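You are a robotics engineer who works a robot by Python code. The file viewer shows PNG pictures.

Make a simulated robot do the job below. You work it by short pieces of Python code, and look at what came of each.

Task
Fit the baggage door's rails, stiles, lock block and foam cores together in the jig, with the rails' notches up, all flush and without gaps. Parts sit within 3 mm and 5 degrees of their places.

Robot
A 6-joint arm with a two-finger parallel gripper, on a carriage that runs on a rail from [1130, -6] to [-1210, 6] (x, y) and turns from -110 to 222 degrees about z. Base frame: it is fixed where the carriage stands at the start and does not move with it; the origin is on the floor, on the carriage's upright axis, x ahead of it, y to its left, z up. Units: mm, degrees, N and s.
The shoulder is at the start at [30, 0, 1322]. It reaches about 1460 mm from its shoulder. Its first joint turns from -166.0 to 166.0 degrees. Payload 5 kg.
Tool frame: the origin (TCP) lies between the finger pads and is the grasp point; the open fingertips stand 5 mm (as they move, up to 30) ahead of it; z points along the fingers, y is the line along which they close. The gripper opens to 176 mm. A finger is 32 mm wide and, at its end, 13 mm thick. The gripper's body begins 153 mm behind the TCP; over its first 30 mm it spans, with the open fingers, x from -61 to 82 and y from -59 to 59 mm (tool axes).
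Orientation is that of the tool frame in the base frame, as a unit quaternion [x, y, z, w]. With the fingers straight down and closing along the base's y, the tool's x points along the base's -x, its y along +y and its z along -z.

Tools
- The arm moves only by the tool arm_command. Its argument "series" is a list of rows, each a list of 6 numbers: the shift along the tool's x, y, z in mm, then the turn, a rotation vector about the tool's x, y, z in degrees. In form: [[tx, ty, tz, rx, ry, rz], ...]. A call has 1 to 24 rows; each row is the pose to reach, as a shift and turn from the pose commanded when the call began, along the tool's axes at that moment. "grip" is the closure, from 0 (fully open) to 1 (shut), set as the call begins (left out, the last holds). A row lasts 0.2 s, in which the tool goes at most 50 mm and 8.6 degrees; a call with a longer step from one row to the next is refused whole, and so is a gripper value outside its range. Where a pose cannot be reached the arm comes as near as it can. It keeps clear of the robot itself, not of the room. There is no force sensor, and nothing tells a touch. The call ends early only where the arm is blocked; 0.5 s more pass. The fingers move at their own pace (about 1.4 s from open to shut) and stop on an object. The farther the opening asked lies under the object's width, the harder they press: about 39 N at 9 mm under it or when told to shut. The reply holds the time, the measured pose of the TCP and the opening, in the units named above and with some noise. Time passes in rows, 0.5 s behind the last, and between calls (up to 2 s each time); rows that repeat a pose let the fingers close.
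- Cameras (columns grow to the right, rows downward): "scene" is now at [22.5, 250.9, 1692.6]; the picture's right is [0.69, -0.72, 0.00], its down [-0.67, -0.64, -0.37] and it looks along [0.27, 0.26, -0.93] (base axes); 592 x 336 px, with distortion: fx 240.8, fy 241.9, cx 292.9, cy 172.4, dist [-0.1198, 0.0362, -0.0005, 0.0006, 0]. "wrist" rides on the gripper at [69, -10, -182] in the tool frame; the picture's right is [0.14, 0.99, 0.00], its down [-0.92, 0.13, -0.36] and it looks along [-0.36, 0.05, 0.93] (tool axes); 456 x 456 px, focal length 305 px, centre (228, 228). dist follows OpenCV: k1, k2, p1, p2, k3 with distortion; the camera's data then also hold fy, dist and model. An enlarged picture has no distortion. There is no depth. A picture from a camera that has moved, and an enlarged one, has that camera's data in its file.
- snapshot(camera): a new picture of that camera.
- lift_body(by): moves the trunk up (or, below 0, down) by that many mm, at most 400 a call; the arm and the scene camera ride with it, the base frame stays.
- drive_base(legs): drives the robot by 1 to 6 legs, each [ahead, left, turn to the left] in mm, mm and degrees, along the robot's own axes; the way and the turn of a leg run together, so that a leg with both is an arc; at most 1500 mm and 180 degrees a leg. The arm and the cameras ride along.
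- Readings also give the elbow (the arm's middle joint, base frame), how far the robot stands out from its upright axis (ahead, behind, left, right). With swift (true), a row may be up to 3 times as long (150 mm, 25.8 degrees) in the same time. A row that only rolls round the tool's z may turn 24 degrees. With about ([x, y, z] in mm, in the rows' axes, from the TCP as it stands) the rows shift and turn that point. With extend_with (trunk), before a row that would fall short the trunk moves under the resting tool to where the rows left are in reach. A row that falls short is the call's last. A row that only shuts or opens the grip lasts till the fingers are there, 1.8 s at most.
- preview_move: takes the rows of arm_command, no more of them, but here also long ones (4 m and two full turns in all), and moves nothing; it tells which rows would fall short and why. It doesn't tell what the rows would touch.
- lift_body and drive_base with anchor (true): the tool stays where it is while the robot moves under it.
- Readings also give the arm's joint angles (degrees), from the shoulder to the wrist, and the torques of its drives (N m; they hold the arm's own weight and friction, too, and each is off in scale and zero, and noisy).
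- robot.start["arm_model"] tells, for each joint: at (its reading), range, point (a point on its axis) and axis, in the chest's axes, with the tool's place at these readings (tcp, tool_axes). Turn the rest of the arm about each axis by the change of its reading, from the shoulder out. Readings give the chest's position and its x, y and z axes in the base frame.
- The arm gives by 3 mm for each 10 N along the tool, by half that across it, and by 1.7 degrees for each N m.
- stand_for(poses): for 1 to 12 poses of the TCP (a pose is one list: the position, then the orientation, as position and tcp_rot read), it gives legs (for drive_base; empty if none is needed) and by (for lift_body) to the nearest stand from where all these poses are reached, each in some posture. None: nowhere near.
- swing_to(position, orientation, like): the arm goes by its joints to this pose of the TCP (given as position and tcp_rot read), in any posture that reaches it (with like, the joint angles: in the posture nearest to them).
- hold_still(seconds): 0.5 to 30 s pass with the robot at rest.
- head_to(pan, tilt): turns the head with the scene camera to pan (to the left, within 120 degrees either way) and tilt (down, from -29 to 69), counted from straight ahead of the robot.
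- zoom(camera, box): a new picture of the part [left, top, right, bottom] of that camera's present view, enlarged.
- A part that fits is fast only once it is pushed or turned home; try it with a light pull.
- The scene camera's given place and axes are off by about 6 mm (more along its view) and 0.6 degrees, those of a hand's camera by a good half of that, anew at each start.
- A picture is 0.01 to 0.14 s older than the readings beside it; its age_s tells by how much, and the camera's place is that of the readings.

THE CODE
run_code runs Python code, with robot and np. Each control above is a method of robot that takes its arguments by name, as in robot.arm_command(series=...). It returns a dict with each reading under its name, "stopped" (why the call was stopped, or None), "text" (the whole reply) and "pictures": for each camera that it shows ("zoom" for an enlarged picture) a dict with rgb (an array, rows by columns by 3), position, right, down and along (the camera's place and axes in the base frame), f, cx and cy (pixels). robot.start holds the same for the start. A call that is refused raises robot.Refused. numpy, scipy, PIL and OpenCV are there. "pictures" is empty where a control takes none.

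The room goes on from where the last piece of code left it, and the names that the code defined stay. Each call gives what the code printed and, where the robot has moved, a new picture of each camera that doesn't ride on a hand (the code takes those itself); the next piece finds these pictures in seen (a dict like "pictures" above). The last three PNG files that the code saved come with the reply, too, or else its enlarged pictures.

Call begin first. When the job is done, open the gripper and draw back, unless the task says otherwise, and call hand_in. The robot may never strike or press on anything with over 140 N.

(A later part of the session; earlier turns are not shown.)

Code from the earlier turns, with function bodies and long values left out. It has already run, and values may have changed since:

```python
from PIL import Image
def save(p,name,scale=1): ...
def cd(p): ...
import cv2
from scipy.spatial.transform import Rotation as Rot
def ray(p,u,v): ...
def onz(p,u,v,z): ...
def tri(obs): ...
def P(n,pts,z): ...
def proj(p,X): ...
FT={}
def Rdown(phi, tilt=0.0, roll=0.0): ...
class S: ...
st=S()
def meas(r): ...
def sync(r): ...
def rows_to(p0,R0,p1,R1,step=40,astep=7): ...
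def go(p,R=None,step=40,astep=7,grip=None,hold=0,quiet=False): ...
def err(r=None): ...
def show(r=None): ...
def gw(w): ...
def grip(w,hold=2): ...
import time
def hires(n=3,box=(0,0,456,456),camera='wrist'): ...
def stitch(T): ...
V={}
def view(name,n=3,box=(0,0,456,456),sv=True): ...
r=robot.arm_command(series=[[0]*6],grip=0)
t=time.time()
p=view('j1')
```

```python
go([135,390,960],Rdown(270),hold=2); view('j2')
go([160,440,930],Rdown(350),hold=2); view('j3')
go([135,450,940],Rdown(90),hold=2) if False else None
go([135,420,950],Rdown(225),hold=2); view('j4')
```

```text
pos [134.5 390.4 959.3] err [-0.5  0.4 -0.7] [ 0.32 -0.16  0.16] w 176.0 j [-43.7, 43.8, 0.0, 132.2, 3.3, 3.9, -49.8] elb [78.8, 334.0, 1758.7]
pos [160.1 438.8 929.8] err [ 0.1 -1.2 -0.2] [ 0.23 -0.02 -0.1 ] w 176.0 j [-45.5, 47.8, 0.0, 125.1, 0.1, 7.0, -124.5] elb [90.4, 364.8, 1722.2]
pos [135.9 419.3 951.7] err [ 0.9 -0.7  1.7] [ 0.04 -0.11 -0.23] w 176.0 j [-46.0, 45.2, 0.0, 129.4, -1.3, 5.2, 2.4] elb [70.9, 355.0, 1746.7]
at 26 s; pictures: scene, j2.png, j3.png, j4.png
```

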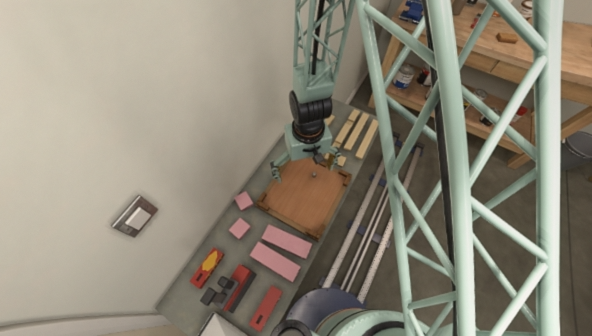

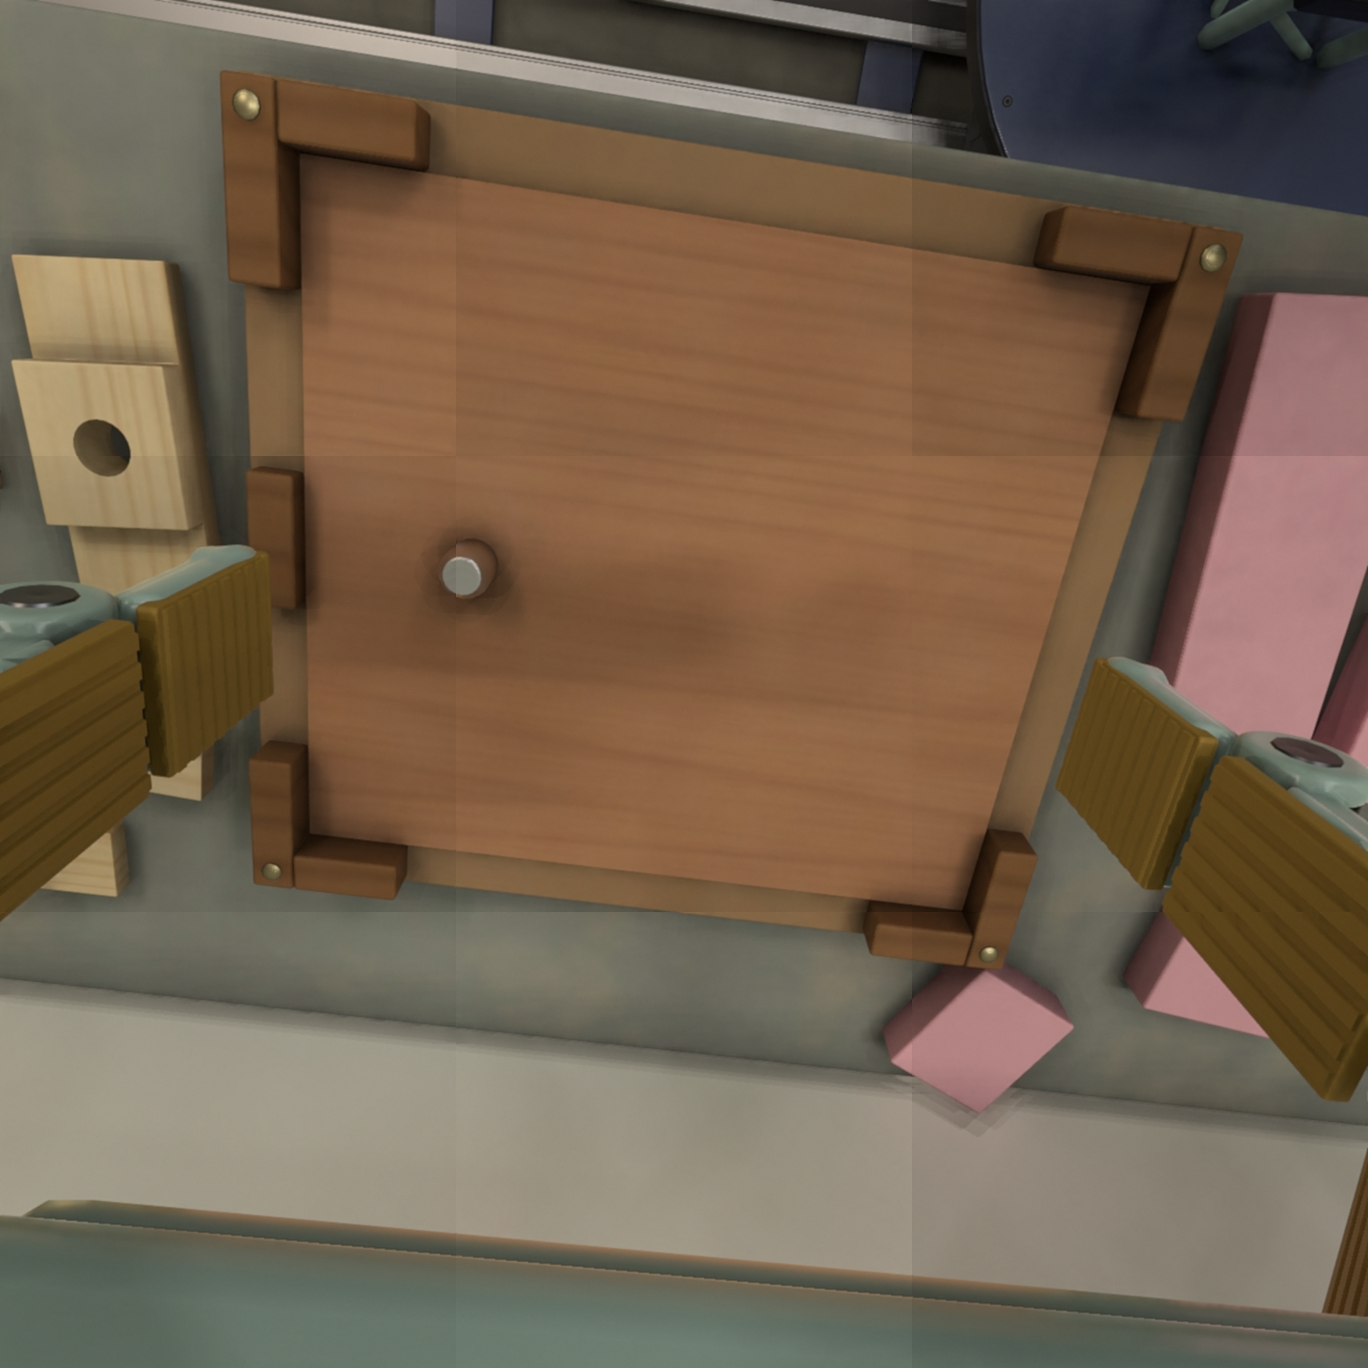

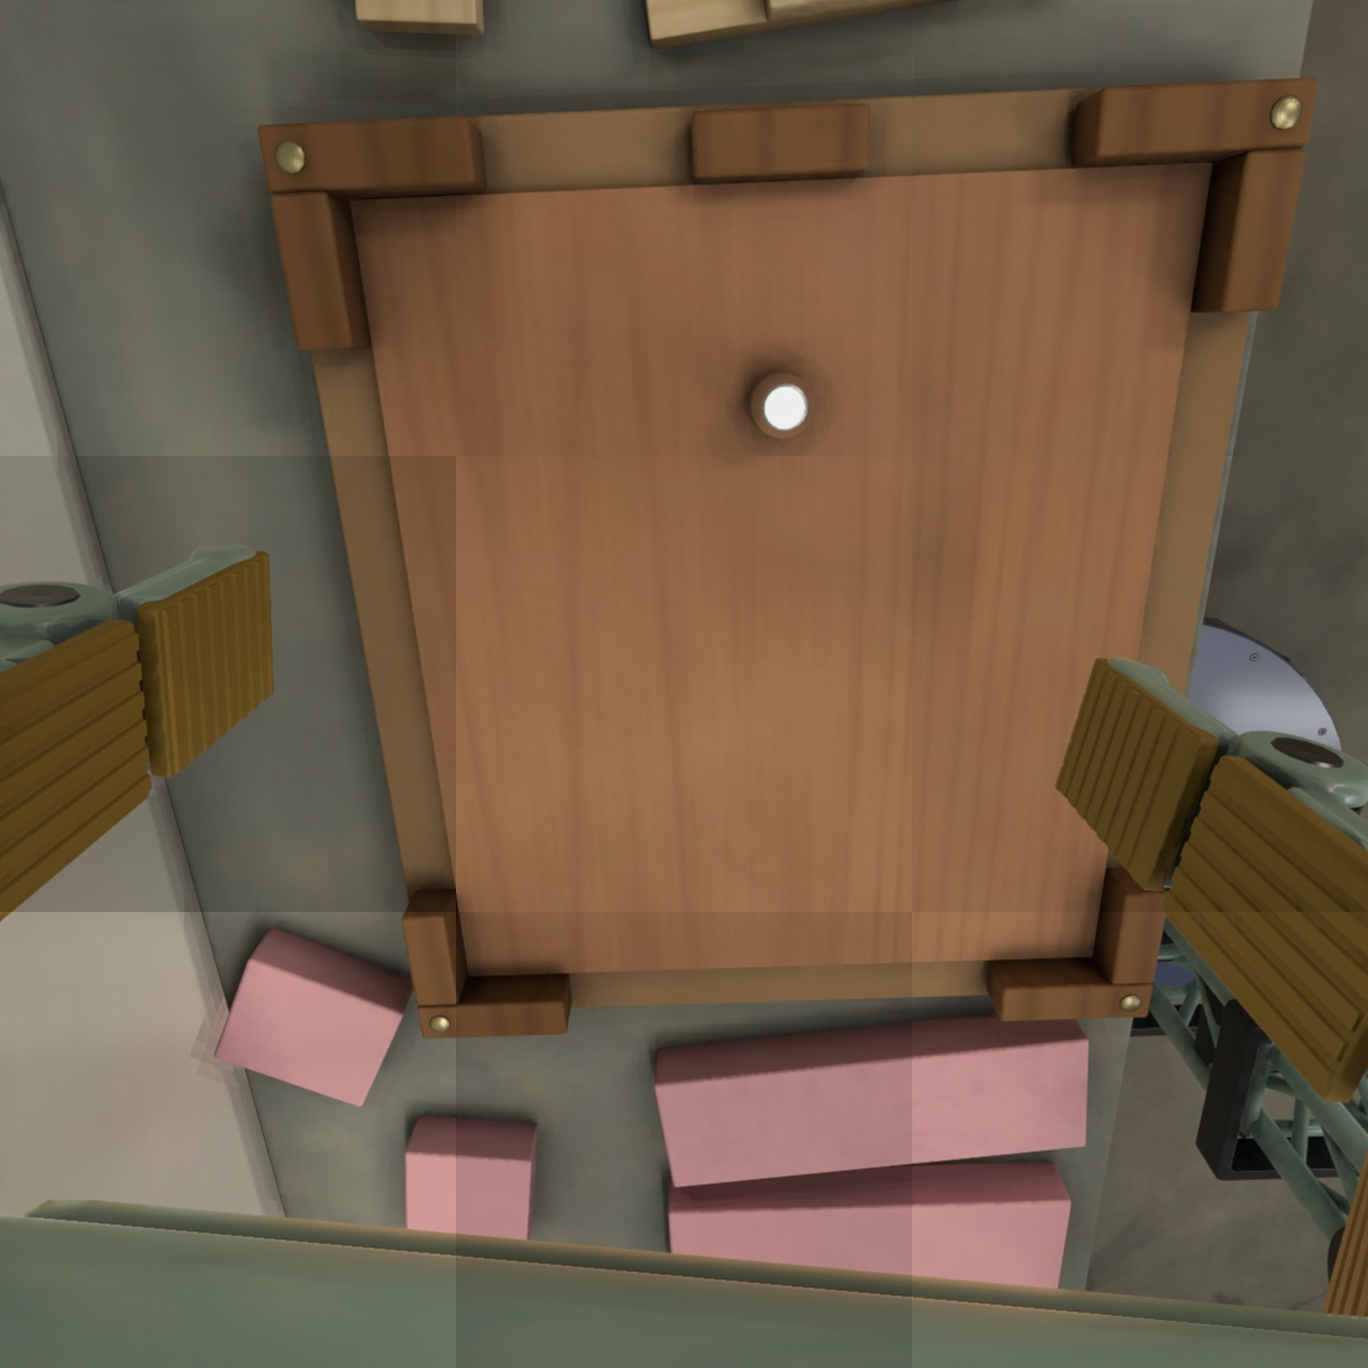

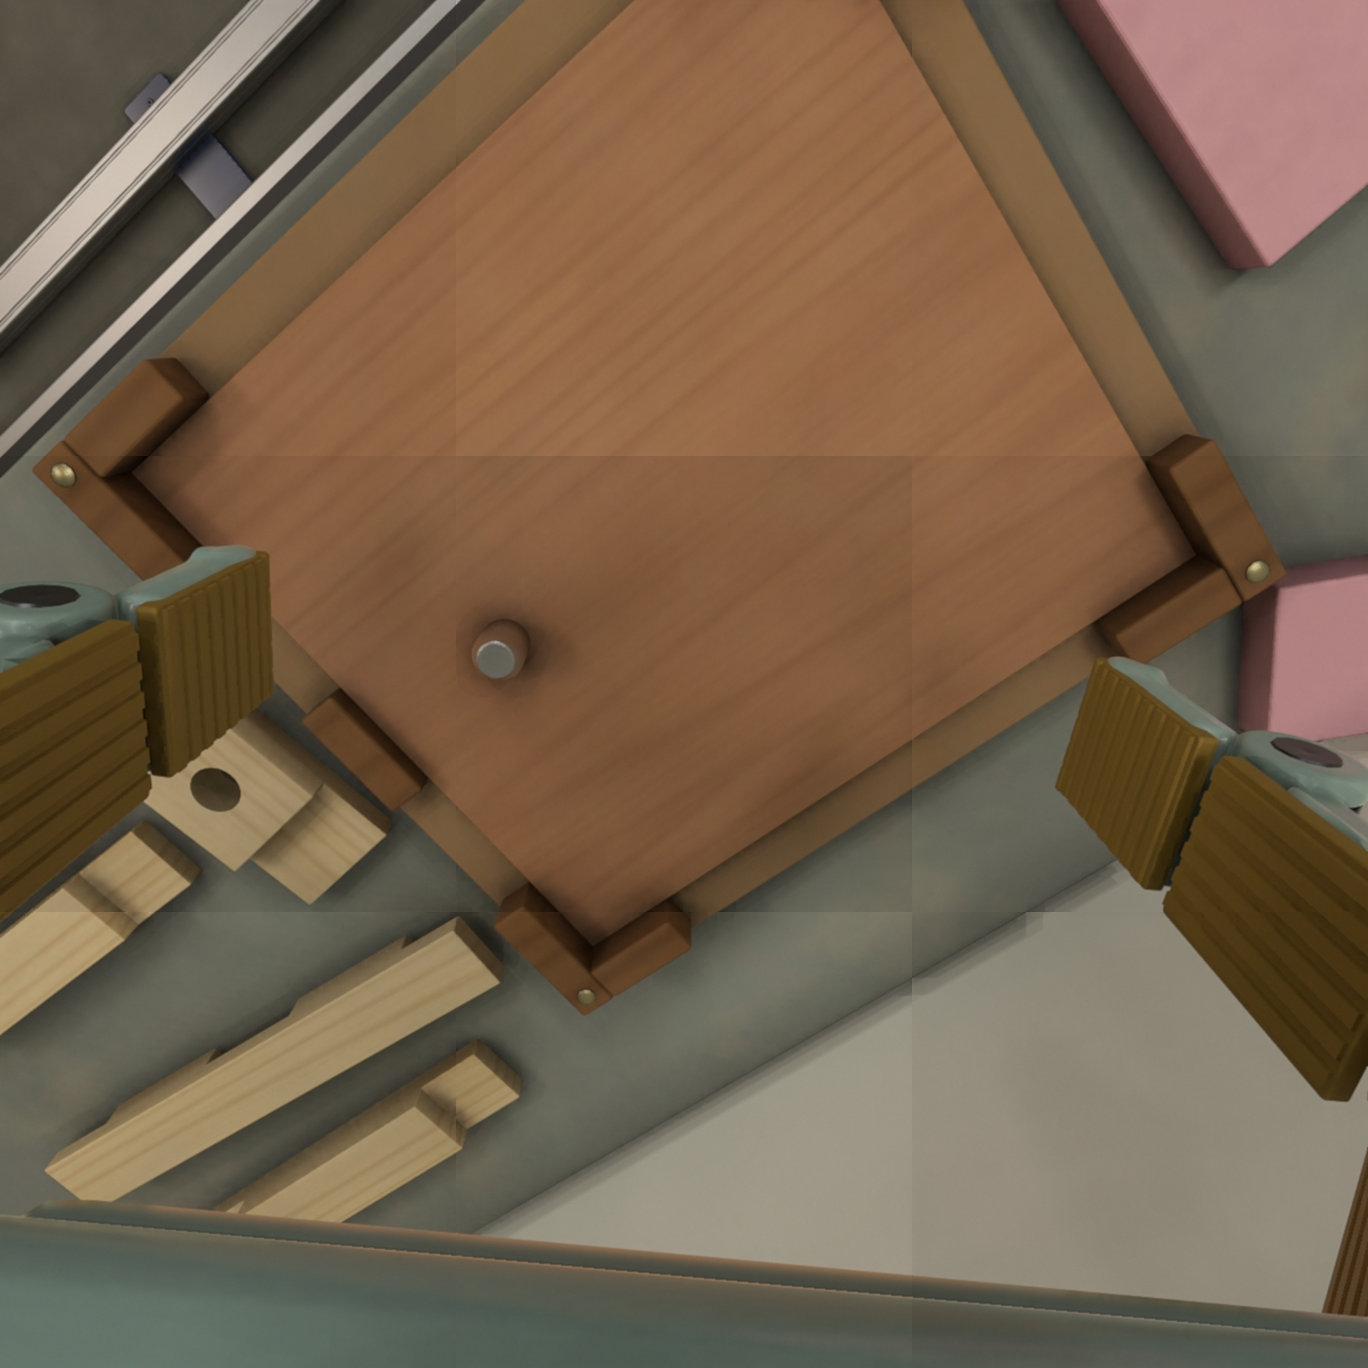

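```python
go([400,420,980],Rdown(180),hold=2); view('w1')
go([490,400,980],Rdown(270),hold=2); view('w2')
go([500,210,920],Rdown(270),hold=2); view('w3')
```

```text
pos [401.1 420.2 981.2] err [1.1 0.2 1.2] [ 0.11 -0.   -0.11] w 176.0 j [-32.0, 49.9, 0.0, 101.6, 0.1, 28.4, 31.9] elb [177.0, 280.3, 1709.0]
pos [489.8 399.7 979.4] err [-0.2 -0.3 -0.6] [0.16 0.16 0.  ] w 176.0 j [-27.6, 53.7, 0.0, 90.9, 0.3, 35.6, -62.9] elb [218.4, 256.5, 1670.3]
pos [500.  209.1 920.3] err [ 0.  -0.9  0.3] [0.32 0.16 0.  ] w 176.0 j [-15.0, 54.8, 0.0, 99.9, 0.8, 25.4, -75.8] elb [265.4, 144.8, 1660.7]
at 33 s; pictures: scene, w1.png, w2.png, w3.png
```

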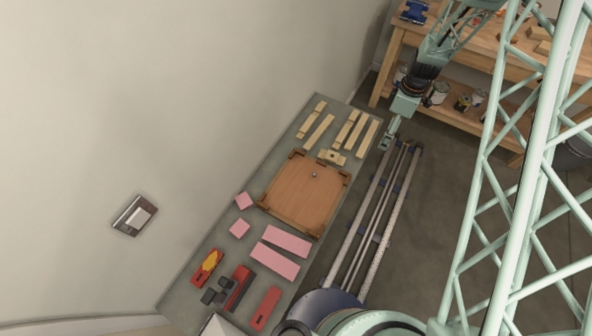

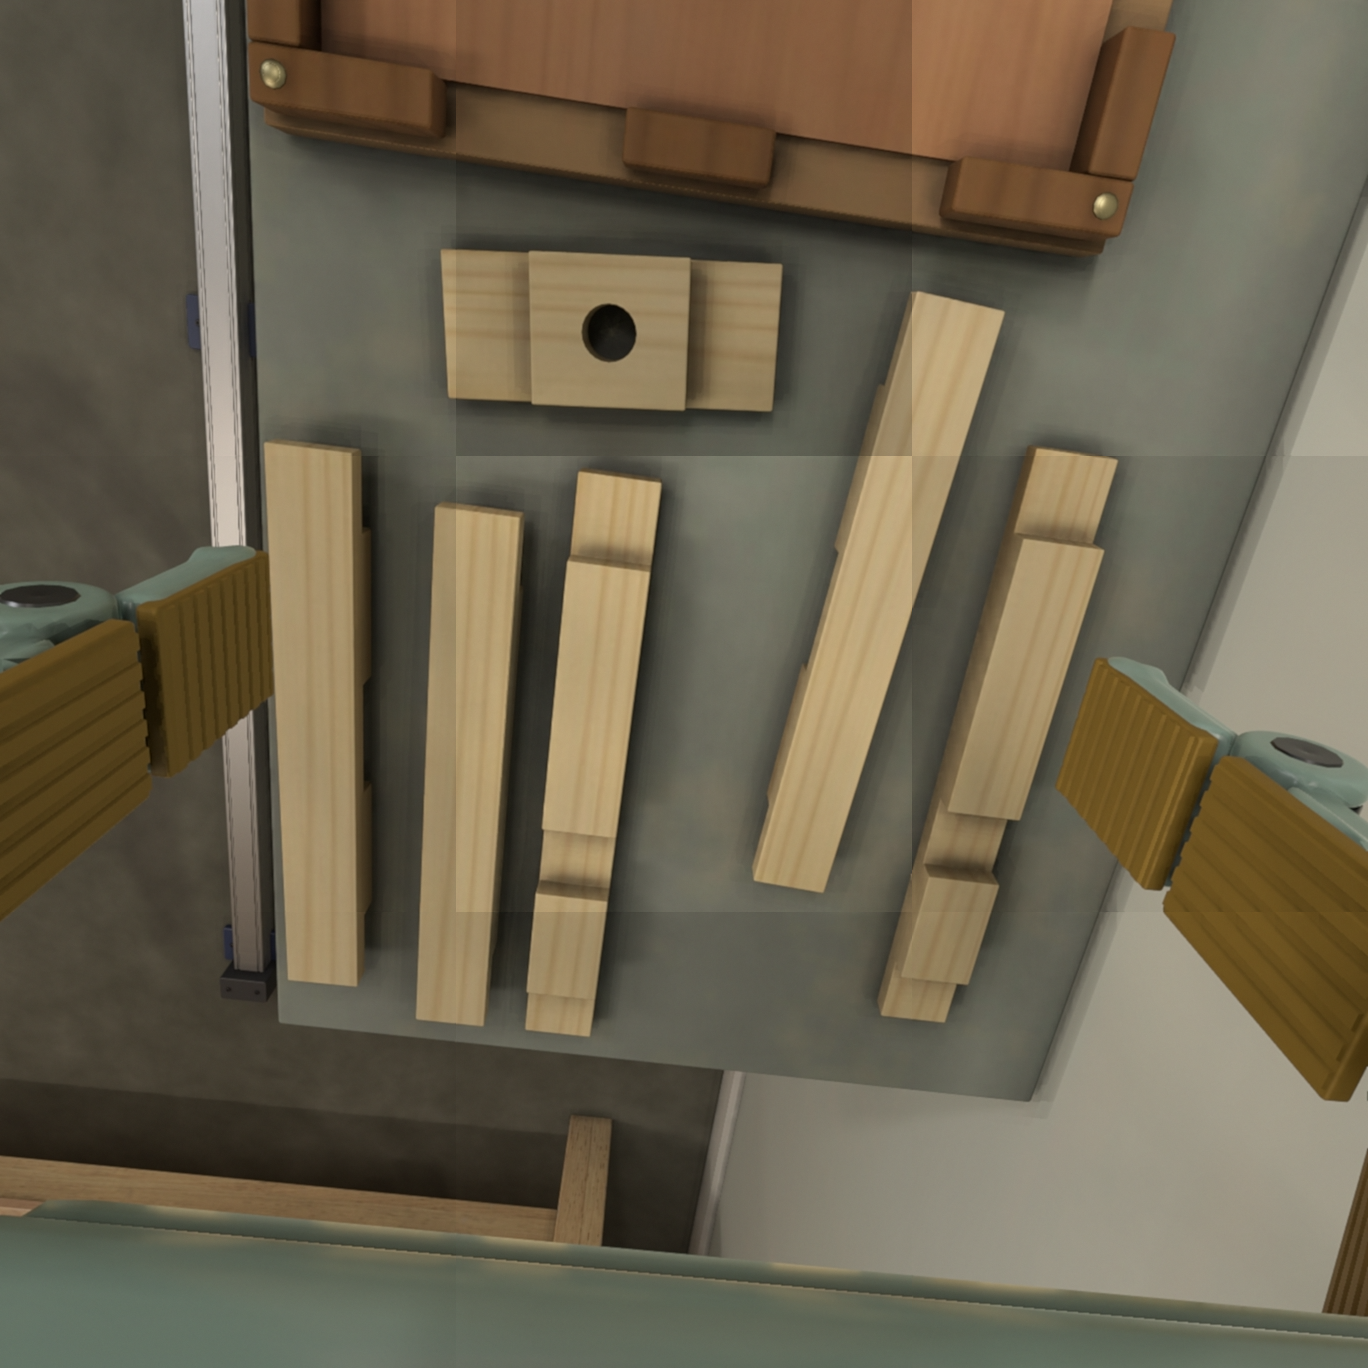

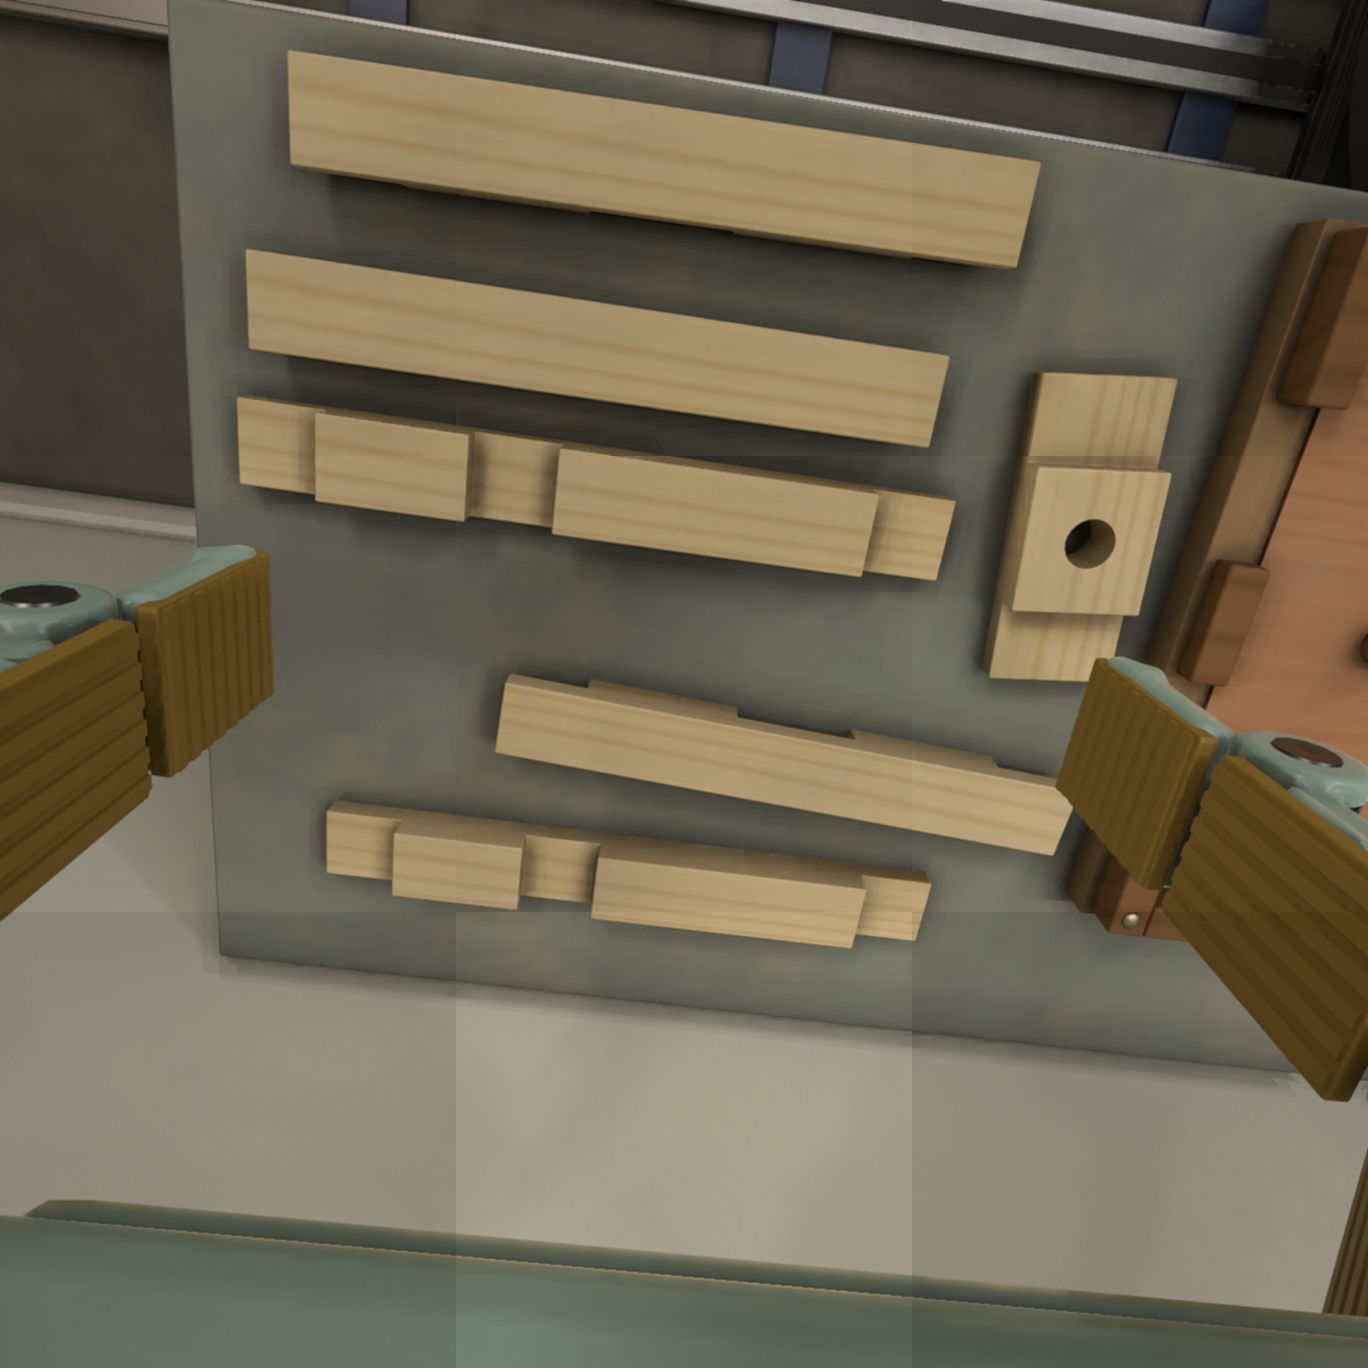

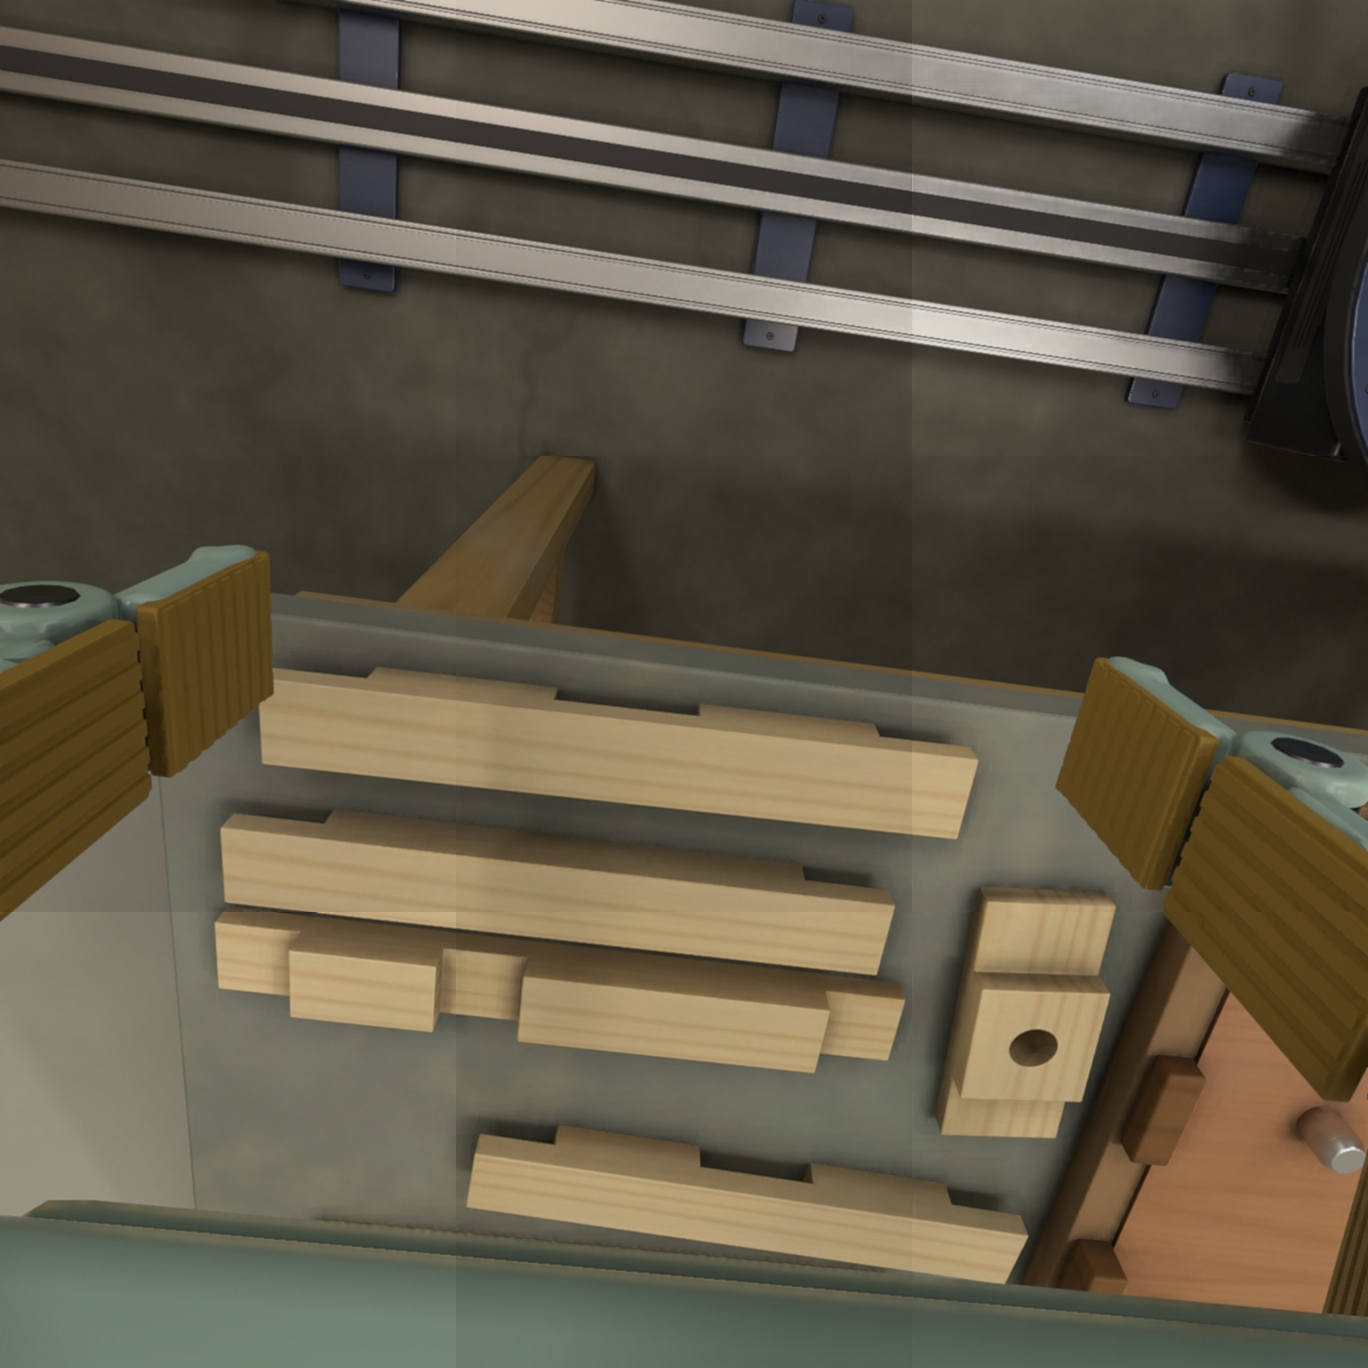

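```python
from scipy.optimize import least_squares
obs={'j1':dict(A=(247,102),B=(1127,240),C=(909,1001),D=(275,930),pin=(616,823),hole=(536,1045),iA=(302,152),iB=(1068,269),iC=(888,957),iD=(312,893)),
'j2':dict(D=(246,103),A=(1213,257),B=(988,954),C=(271,871),pin=(461,576),hole=(102,447),iD=(300,153),iA=(1148,285),iB=(963,909),iC=(310,834)),
'j3':dict(C=(290,156),D=(1286,112),A=(1130,1002),B=(439,1023),pin=(785,407),iC=(352,200),iD=(1211,163),iA=(1093,958),iB=(468,976)),
'j4':dict(D=(63,474),B=(1257,571),C=(586,996),pin=(495,659),hole=(215,789),iD=(133,473),iB=(1195,558),iC=(596,944),s1=(46,1169),s1b=(498,982)),
'w1':dict(D=(273,73),C=(1105,205),hole=(609,332),s3=(357,986),s3b=(358,455),s2=(484,1025),s2b=(523,517),r1=(590,1036),s1=(753,879),s1c=(823,892),s1b=(1004,312),r2=(945,1022)),
'w2':dict(C=(1131,920),hole=(1090,543),s3=(291,163),s3b=(1017,265),s2=(249,347),s2b=(929,447),r1=(240,483),s1c=(496,752),s1b=(1053,855),r2=(327,872)),
'w3':dict(hole=(1033,1047),pin=(1347,1158),s3=(262,763),s3b=(958,838),s2=(224,903),s2b=(877,974),r1=(219,987),s1c=(467,1206),s1b=(1007,1282))}
def camR(p): 
    M=np.c_[p['right'],p['down'],p['along']]; U,_,Vt=np.linalg.svd(M); return U@Vt
# nominal camera in the tool frame
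for k,p in V.items():
    pm,Rm=p['meas']; pc,Rc=p['cmd']
    print(k,Rm.T@(p['position']-pm),Rot.from_matrix(Rm.T@camR(p)).as_rotvec(degrees=True),'|',Rc.T@(p['position']-pc),Rot.from_matrix(Rc.T@camR(p)).as_rotvec(degrees=True))
names=sorted({n for o in obs.values() for n in o})
X0={n:tri([(V[k],*o[n]) for k,o in obs.items() if n in o]) for n in names}
for n in names: print(n,X0[n])
```

```text
j1 [  69.68   -9.   -180.18] [-17.54 -15.16  81.01] | [  68.2   -7.6 -182.2] [-17.44 -15.27  81.11]
j2 [  68.49  -11.12 -183.96] [-17.5  -15.05  81.18] | [  69.1  -10.3 -182.9] [-17.62 -15.39  80.95]
j3 [  70.33  -12.66 -182.88] [-17.66 -14.97  81.06] | [  70.73  -10.64 -182.7 ] [-17.48 -15.16  81.12]
j4 [  67.51   -8.47 -181.22] [-17.47 -15.26  81.09] | [  67.74   -9.19 -182.8 ] [-17.49 -15.42  81.29]
w1 [  68.78   -8.97 -182.32] [-17.57 -15.23  81.02] | [  67.7   -9.  -183.5] [-17.65 -15.17  81.16]
w2 [  67.38  -11.48 -183.42] [-17.46 -15.09  80.86] | [  68.2  -11.8 -182.6] [-17.71 -15.11  80.87]
w3 [  67.67  -10.89 -181.42] [-17.53 -15.16  80.99] | [  69.6  -11.4 -181.3] [-17.9  -15.31  80.98]
A (array([-11.09, 279.16, 835.49]), [0.2, 0.5, 0.5])
B (array([-11.17, 541.01, 835.24]), [0.6, 0.3, 0.8, 0.5])
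C (array([277.8 , 540.53, 835.55]), [0.4, 0.9, 0.5, 0.7, 0.2, 1.6])
D (array([278.3 , 279.51, 836.45]), [1.2, 0.6, 0.3, 0.5, 1.2])
hole (array([337.55, 386.61, 819.59]), [1.0, 1.7, 1.4, 0.5, 1.0, 2.1])
iA (array([ -1.86, 288.16, 820.05]), [0.5, 0.4, 0.5])
iB (array([ -2.41, 532.13, 819.22]), [0.3, 0.7, 0.5, 1.3])
iC (array([269.02, 532.93, 818.55]), [0.5, 0.7, 1.3, 1.0])
iD (array([269.48, 288.98, 820.44]), [0.4, 0.4, 0.5, 0.5])
pin (array([209.66, 409.98, 836.29]), [0.6, 1.6, 0.6, 1.1, 2.6])
r1 (array([660.84, 410.78, 806.55]), [0.4, 1.0, 1.2])
r2 (array([627.57, 581.14, 808.79]), [0.2, 0.2])
s1 (array([553.19, 474.61, 818.25]), [1.4, 1.4])
s1b (array([311.39, 521.22, 818.76]), [1.9, 1.1, 0.3, 2.9])
s1c (array([554.78, 505.19, 818.04]), [1.1, 0.8, 1.5])
s2 (array([650.76, 360.15, 818.45]), [0.2, 0.9, 0.7])
s2b (array([406.01, 359.95, 817.75]), [1.3, 0.4, 0.9])
s3 (array([635.48, 300.38, 818.47]), [0.1, 0.8, 0.8])
s3b (array([390.9 , 297.04, 818.26]), [2.3, 1.1, 1.3])
at 33 s; pictures: none, as the robot has not moved
```

```python
from scipy import ndimage as ndi
from PIL import ImageDraw
def equalize(p,n=3):
    a=p['rgb'].astype(np.float32)+1; H,W=a.shape[:2]; h,w=H//n,W//n; L=np.log(a)
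    rows=[];b=[]
    for j in range(n):
        for i in range(n):
            if i<n-1:
                d=np.median(L[j*h:(j+1)*h,(i+1)*w+1]-L[j*h:(j+1)*h,(i+1)*w-2],0); r=np.zeros(n*n); r[j*n+i]=1;r[j*n+i+1]=-1; rows.append(r);b.append(d)
            if j<n-1:
                d=np.median(L[(j+1)*h+1,i*w:(i+1)*w]-L[(j+1)*h-2,i*w:(i+1)*w],0); r=np.zeros(n*n); r[j*n+i]=1;r[(j+1)*n+i]=-1; rows.append(r);b.append(d)
    rows.append(np.ones(n*n));b.append(np.zeros(3))
    g=np.linalg.lstsq(np.array(rows),np.array(b),rcond=None)[0]
    for j in range(n):
        for i in range(n):
            a[j*h:(j+1)*h if j<n-1 else H,i*w:(i+1)*w if i<n-1 else W]*=np.exp(g[j*n+i]).astype(np.float32)
    p['rgb']=np.clip(a-1,0,255).astype(np.uint8)
for p in V.values(): equalize(p)
def view(name,n=3,box=(0,0,456,456),sv=True):
    T=hires(n,box); p=stitch(T)
    if n>1: equalize(p,n)
    p['cmd']=(st.p.copy(),st.R.copy()); p['meas']=meas(st.last); p['w']=st.last['grip_width']; p['j']=st.last['joint angles']
    V[name]=p
    if sv: save(p,name+'.png')
    return p

Q=dict(z0=794.5,T=24.,H=12.,W=32.,Lr=272.,Ls=244.,nr1=32.,nr2=153.,nr3=185.,nr4=240.,ns=32.,nm=49.,Ll=120.,Wl=49.,Bl=55.,
       jx=133.5,jy=410.5,ja=0.,jz=819.5,sz=835.,ix=272.,iy=245.,sw=16.,sl=40.,ml=44.,kx=272.,ky=244.,
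       LF=179.,WF=60.,LS=63.,WS=54.,TF=24.,
       px=209.7,py=410.,pz=836.3,pr=6.,hr=9.3)
def setpose(n,x,y,a,z=0): Q[n+'x']=x;Q[n+'y']=y;Q[n+'a']=a;Q[n+'z']=z;Q[n+'u']=0.;Q[n+'v']=0.
setpose('r1',524.5,395,0);setpose('r2',491.5,565,0);setpose('s1',432,497.3,-3.8);setpose('s2',528.5,344,0);setpose('s3',513.4,282.7,0.8)
setpose('lk',337.5,386.6,94.7);setpose('F1',-168,372,90);setpose('F2',-85,372,95.6);setpose('f1',-133,550,-7);setpose('f2',-32,603,62)
def profile(n,q):
    T,H=q['T'],q['H']
    if n[0]=='r':
        L=q['Lr']/2;a,b,c,d=[q[f'nr{i}']-L for i in (1,2,3,4)]
        return [(-L,0),(L,0),(L,H),(d,H),(d,T),(c,T),(c,H),(b,H),(b,T),(a,T),(a,H),(-L,H)],q['W'],[(-L,L,0,H),(a,b,H,T),(c,d,H,T)]
    if n[0]=='s':
        L=q['Ls']/2;e=L-q['ns'];m=q['nm']/2
        if n=='s2': return [(-L,T),(-L,H),(-e,H),(-e,0),(e,0),(e,H),(L,H),(L,T)],q['W'],[(-L,L,H,T),(-e,e,0,H)]
        return [(-L,T),(-L,H),(-e,H),(-e,0),(-m,0),(-m,H),(m,H),(m,0),(e,0),(e,H),(L,H),(L,T)],q['W'],[(-L,L,H,T),(-e,-m,0,H),(m,e,0,H)]
    if n=='lk':
        L=q['Ll']/2;b=q['Bl']/2
        return [(-L,0),(L,0),(L,H),(b,H),(b,T),(-b,T),(-b,H),(-L,H)],q['Wl'],[(-L,L,0,H),(-b,b,H,T)]
    L,W=(q['LF']/2,q['WF']) if n[0]=='F' else (q['LS']/2,q['WS']); T=q['TF']
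    return [(-L,0),(L,0),(L,T),(-L,T)],W,[(-L,L,0,T)]
def frame(n,q):
    if n=='jig': return np.array([q['jx'],q['jy'],q['jz']]),Rot.from_euler('z',q['ja'],degrees=True).as_matrix()
    return np.array([q[n+'x'],q[n+'y'],q['z0']+q[n+'z']]),Rot.from_euler('ZYX',[q[n+'a'],q[n+'v'],q[n+'u']],degrees=True).as_matrix()
def circ(c,r,N=16):
    t=np.linspace(0,2*np.pi,N+1); Pp=np.c_[c[0]+r*np.cos(t),c[1]+r*np.sin(t),np.full(N+1,c[2])]
    return [(Pp[i],Pp[i+1]) for i in range(N)]
def geom(n,q):
    # local edges (with normals of the two faces), local boxes
    E=[];B=[];Nn=[]
    def prism(pr,y0,y1):
        m=len(pr); nn=[]
        for i in range(m):
            a,b=pr[i],pr[(i+1)%m]; d=np.array([b[1]-a[1],0,-(b[0]-a[0])]); nn.append(d/np.linalg.norm(d))
        for i in range(m):
            a,b=pr[i],pr[(i+1)%m]
            for y,sg in ((y0,-1),(y1,1)): E.append(((a[0],y,a[1]),(b[0],y,b[1]))); Nn.append((nn[i],(0,sg,0)))
            E.append(((a[0],y0,a[1]),(a[0],y1,a[1]))); Nn.append((nn[i],nn[i-1]))
    if n=='jig':
        h=q['sz']-q['jz'];ix,iy,sw,sl=q['ix']/2,q['iy']/2,q['sw'],q['sl'];kx,ky=q['kx']/2,q['ky']/2
        def bx(x0,x1,y0,y1):
            x0,x1=sorted((x0,x1));y0,y1=sorted((y0,y1)); B.append((x0,x1,y0,y1,-2,h)); prism([(x0,-2),(x1,-2),(x1,h),(x0,h)],y0,y1)
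        for sx in(-1,1):
            for sy in(-1,1):
                bx(sx*ix,sx*(ix+sw),sy*(iy-sl),sy*(iy+sw)); bx(sx*(ix-sl),sx*ix,sy*iy,sy*(iy+sw))
        bx(ix,ix+sw,-q['ml']/2,q['ml']/2)
        keep=[i for i,e in enumerate(E) if not(e[0][2]<0 and e[1][2]<0)]; E[:]=[E[i] for i in keep]; Nn[:]=[Nn[i] for i in keep]
        c=[(-kx,-ky,0),(kx,-ky,0),(kx,ky,0),(-kx,ky,0)]
        for i in range(4): E.append((c[i],c[(i+1)%4])); Nn.append(((0,0,1),(0,0,-1)))
        o,R=frame('jig',q)
        for e in circ(R.T@(np.array([q['px'],q['py'],q['pz']])-o),q['pr']): E.append(e); Nn.append(((0,0,1),(0,0,-1)))
        B.append((-ix-sw,ix+sw,-iy-sw,iy+sw,q['z0']-q['jz'],-2))
    else:
        pr,W,bs=profile(n,q); prism(pr,-W/2,W/2); B=[(a,b,-W/2,W/2,c,d) for a,b,c,d in bs]
        if n=='lk':
            for e in circ((0,0,q['T']),q['hr']): E.append(e); Nn.append(((0,0,1),(0,0,-1)))
    return np.array(E,float),np.array(Nn,float),np.array(B,float)
def wedges(n,q):
    E,Nn,B=geom(n,q);o,R=frame(n,q); return E@R.T+o
ALL=['jig','r1','r2','s1','s2','s3','lk','F1','F2','f1','f2']
def occluded(X,c,q,objs):
    occ=np.zeros(len(X),bool)
    for n in objs:
        _,_,B=geom(n,q);o,R=frame(n,q); Xl=(X-o)@R; cl=(c-o)@R; D=cl-Xl; D=np.where(abs(D)<1e-9,1e-9,D)
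        for b in B:
            lo=b[0::2]+0.15;hi=b[1::2]-0.15
            t0=(lo-Xl)/D;t1=(hi-Xl)/D; tn=np.minimum(t0,t1).max(1);tf=np.maximum(t0,t1).min(1)
            occ|=(tn<tf)&(tf>0)&(tn<1)
    return occ
# hand-eye
Q.update(hx=68.7,hy=-10.2,hz=-182.5,ha=0.,hb=0.,hc=0.,fs=1.,ox=0.,oy=0.,oz=0.)
Rhe0=Rot.from_rotvec([-17.55,-15.2,81.05],degrees=True).as_matrix()
def handeye(q): return np.array([q['hx'],q['hy'],q['hz']]),Rhe0@Rot.from_rotvec([q['ha'],q['hb'],q['hc']],degrees=True).as_matrix()
def toolpose(k,q):
    pc,Rc=V[k]['cmd']; d=[q.get(f'{k}_{i}',0.) for i in range(6)]
    return pc+np.array(d[:3]),Rot.from_rotvec(d[3:],degrees=True).as_matrix()@Rc
def campose(k,q):
    pt,Rt=toolpose(k,q);h,Rh=handeye(q); return pt+Rt@h,Rt@Rh
def prj(k,q,X,cp=None):
    c,R=cp or campose(k,q);p=V[k];Y=(X-c)@R; f=p['f']*q['fs']
    return np.stack([Y[...,0]/Y[...,2]*f+p['cx'],Y[...,1]/Y[...,2]*f+p['cy']],-1)
def cam(k,q=None):
    q=q or Q;c,R=campose(k,q);p=V[k]; return dict(position=c,right=R[:,0],down=R[:,1],along=R[:,2],f=p['f']*q['fs'],cx=p['cx'],cy=p['cy'])
def ext(w): return float(np.interp(w,[0,31,50,66,176],[29.5,30,29.7,29,5]))
def fmask(k,q):
    p=V[k];H,W=p['rgb'].shape[:2]; m=np.zeros((H,W),np.uint8);h,Rh=handeye(q);w=p['w']/2;e=ext(p['w'])
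    def pp(X):
        Y=(np.array(X,float)-h)@Rh; return np.c_[Y[:,0]/Y[:,2]*p['f']+p['cx'],Y[:,1]/Y[:,2]*p['f']+p['cy']]
    for sg in(-1,1):
        for (y0,y1,z0,z1,xx) in [(w-1.5,w+15,e-32,e+2,18),(w-1,w+30,e-100,e-24,20)]:
            pts=pp([(x,sg*y,z) for x in(-xx,xx) for y in(y0,y1) for z in(z0,z1)]); cv2.fillConvexPoly(m,cv2.convexHull(pts.astype(np.int32)),1)
        if w<60:
            pts=pp([(x,sg*y,z) for x in(-20,20) for (y,z) in[(w+3,e-85),(w+35,e-85),(18,-150),(60,-150)]]); cv2.fillConvexPoly(m,cv2.convexHull(pts.astype(np.int32)),1)
    s=p['f']/914.6; pts=np.array([(-50,1188),(1420,1310),(1420,1500),(-50,1500)],float); pts=(pts-684)*s+[p['cx'],p['cy']]
    cv2.fillConvexPoly(m,pts.astype(np.int32),1)
    return m.astype(bool)
def samples(k,q,objs,occl=None,ds=4.):
    c,R=campose(k,q);p=V[k];H,W=p['rgb'].shape[:2];m=fmask(k,q);out={}
    for n in objs:
        E,Nn,B=geom(n,q);o,Ro=frame(n,q);Ew=E@Ro.T+o;Nw=Nn@Ro.T; I=[];Tt=[]
        for i,e in enumerate(Ew):
            L=np.linalg.norm(e[1]-e[0])
            ts=[0.5] if L<6 else np.linspace(2.5/L,1-2.5/L,max(2,int(L/ds)))
            I+=[i]*len(ts);Tt+=list(ts)
        I=np.array(I);Tt=np.array(Tt);X=Ew[I,0]*(1-Tt[:,None])+Ew[I,1]*Tt[:,None]
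        vd=c-X;vd/=np.linalg.norm(vd,axis=1)[:,None]; f1=(Nw[I,0]*vd).sum(1);f2=(Nw[I,1]*vd).sum(1)
        uv=prj(k,q,X);ok=(uv[:,0]>12)&(uv[:,0]<W-12)&(uv[:,1]>12)&(uv[:,1]<H-12)&(((X-c)@R)[:,2]>20)&((f1>0)|(f2>0))
        ok[ok]=~m[uv[ok,1].astype(int),uv[ok,0].astype(int)]
        ok[ok]=~occluded(X[ok],c,q,occl or ALL)
        tg=prj(k,q,Ew[I,1])-prj(k,q,Ew[I,0]);tl=np.linalg.norm(tg,axis=1); ok&=tl/np.linalg.norm(Ew[I,1]-Ew[I,0],axis=1)>0.8
        tg/=np.maximum(tl,1e-9)[:,None]
        out[n]=dict(I=I[ok],T=Tt[ok],uv=uv[ok],nrm=np.c_[-tg[:,1],tg[:,0]][ok],sil=((f1>0)^(f2>0))[ok],X=X[ok])
    return out
def overlay(k,q=None,objs=None,name=None,M=None,box=None,scale=1):
    q=q or Q; im=Image.fromarray(V[k]['rgb']); l,t=0,0
    if box is not None: im=im.crop(box); l,t=box[:2]
    if scale!=1: im=im.resize((int(im.width*scale),int(im.height*scale)),Image.BICUBIC)
    d=ImageDraw.Draw(im)
    for n,s in samples(k,q,objs or ALL,ds=2).items():
        for (u,v),si in zip((s['uv']-[l,t])*scale,s['sil']): d.ellipse([u-1.3,v-1.3,u+0.7,v+0.7],fill=(255,0,0) if si else (0,80,255))
    im.save(name or f'o_{k}.png')
overlay('j2');overlay('w1');overlay('w3')
```

```text
at 33 s; pictures: o_j2.png, o_w1.png, o_w3.png
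```

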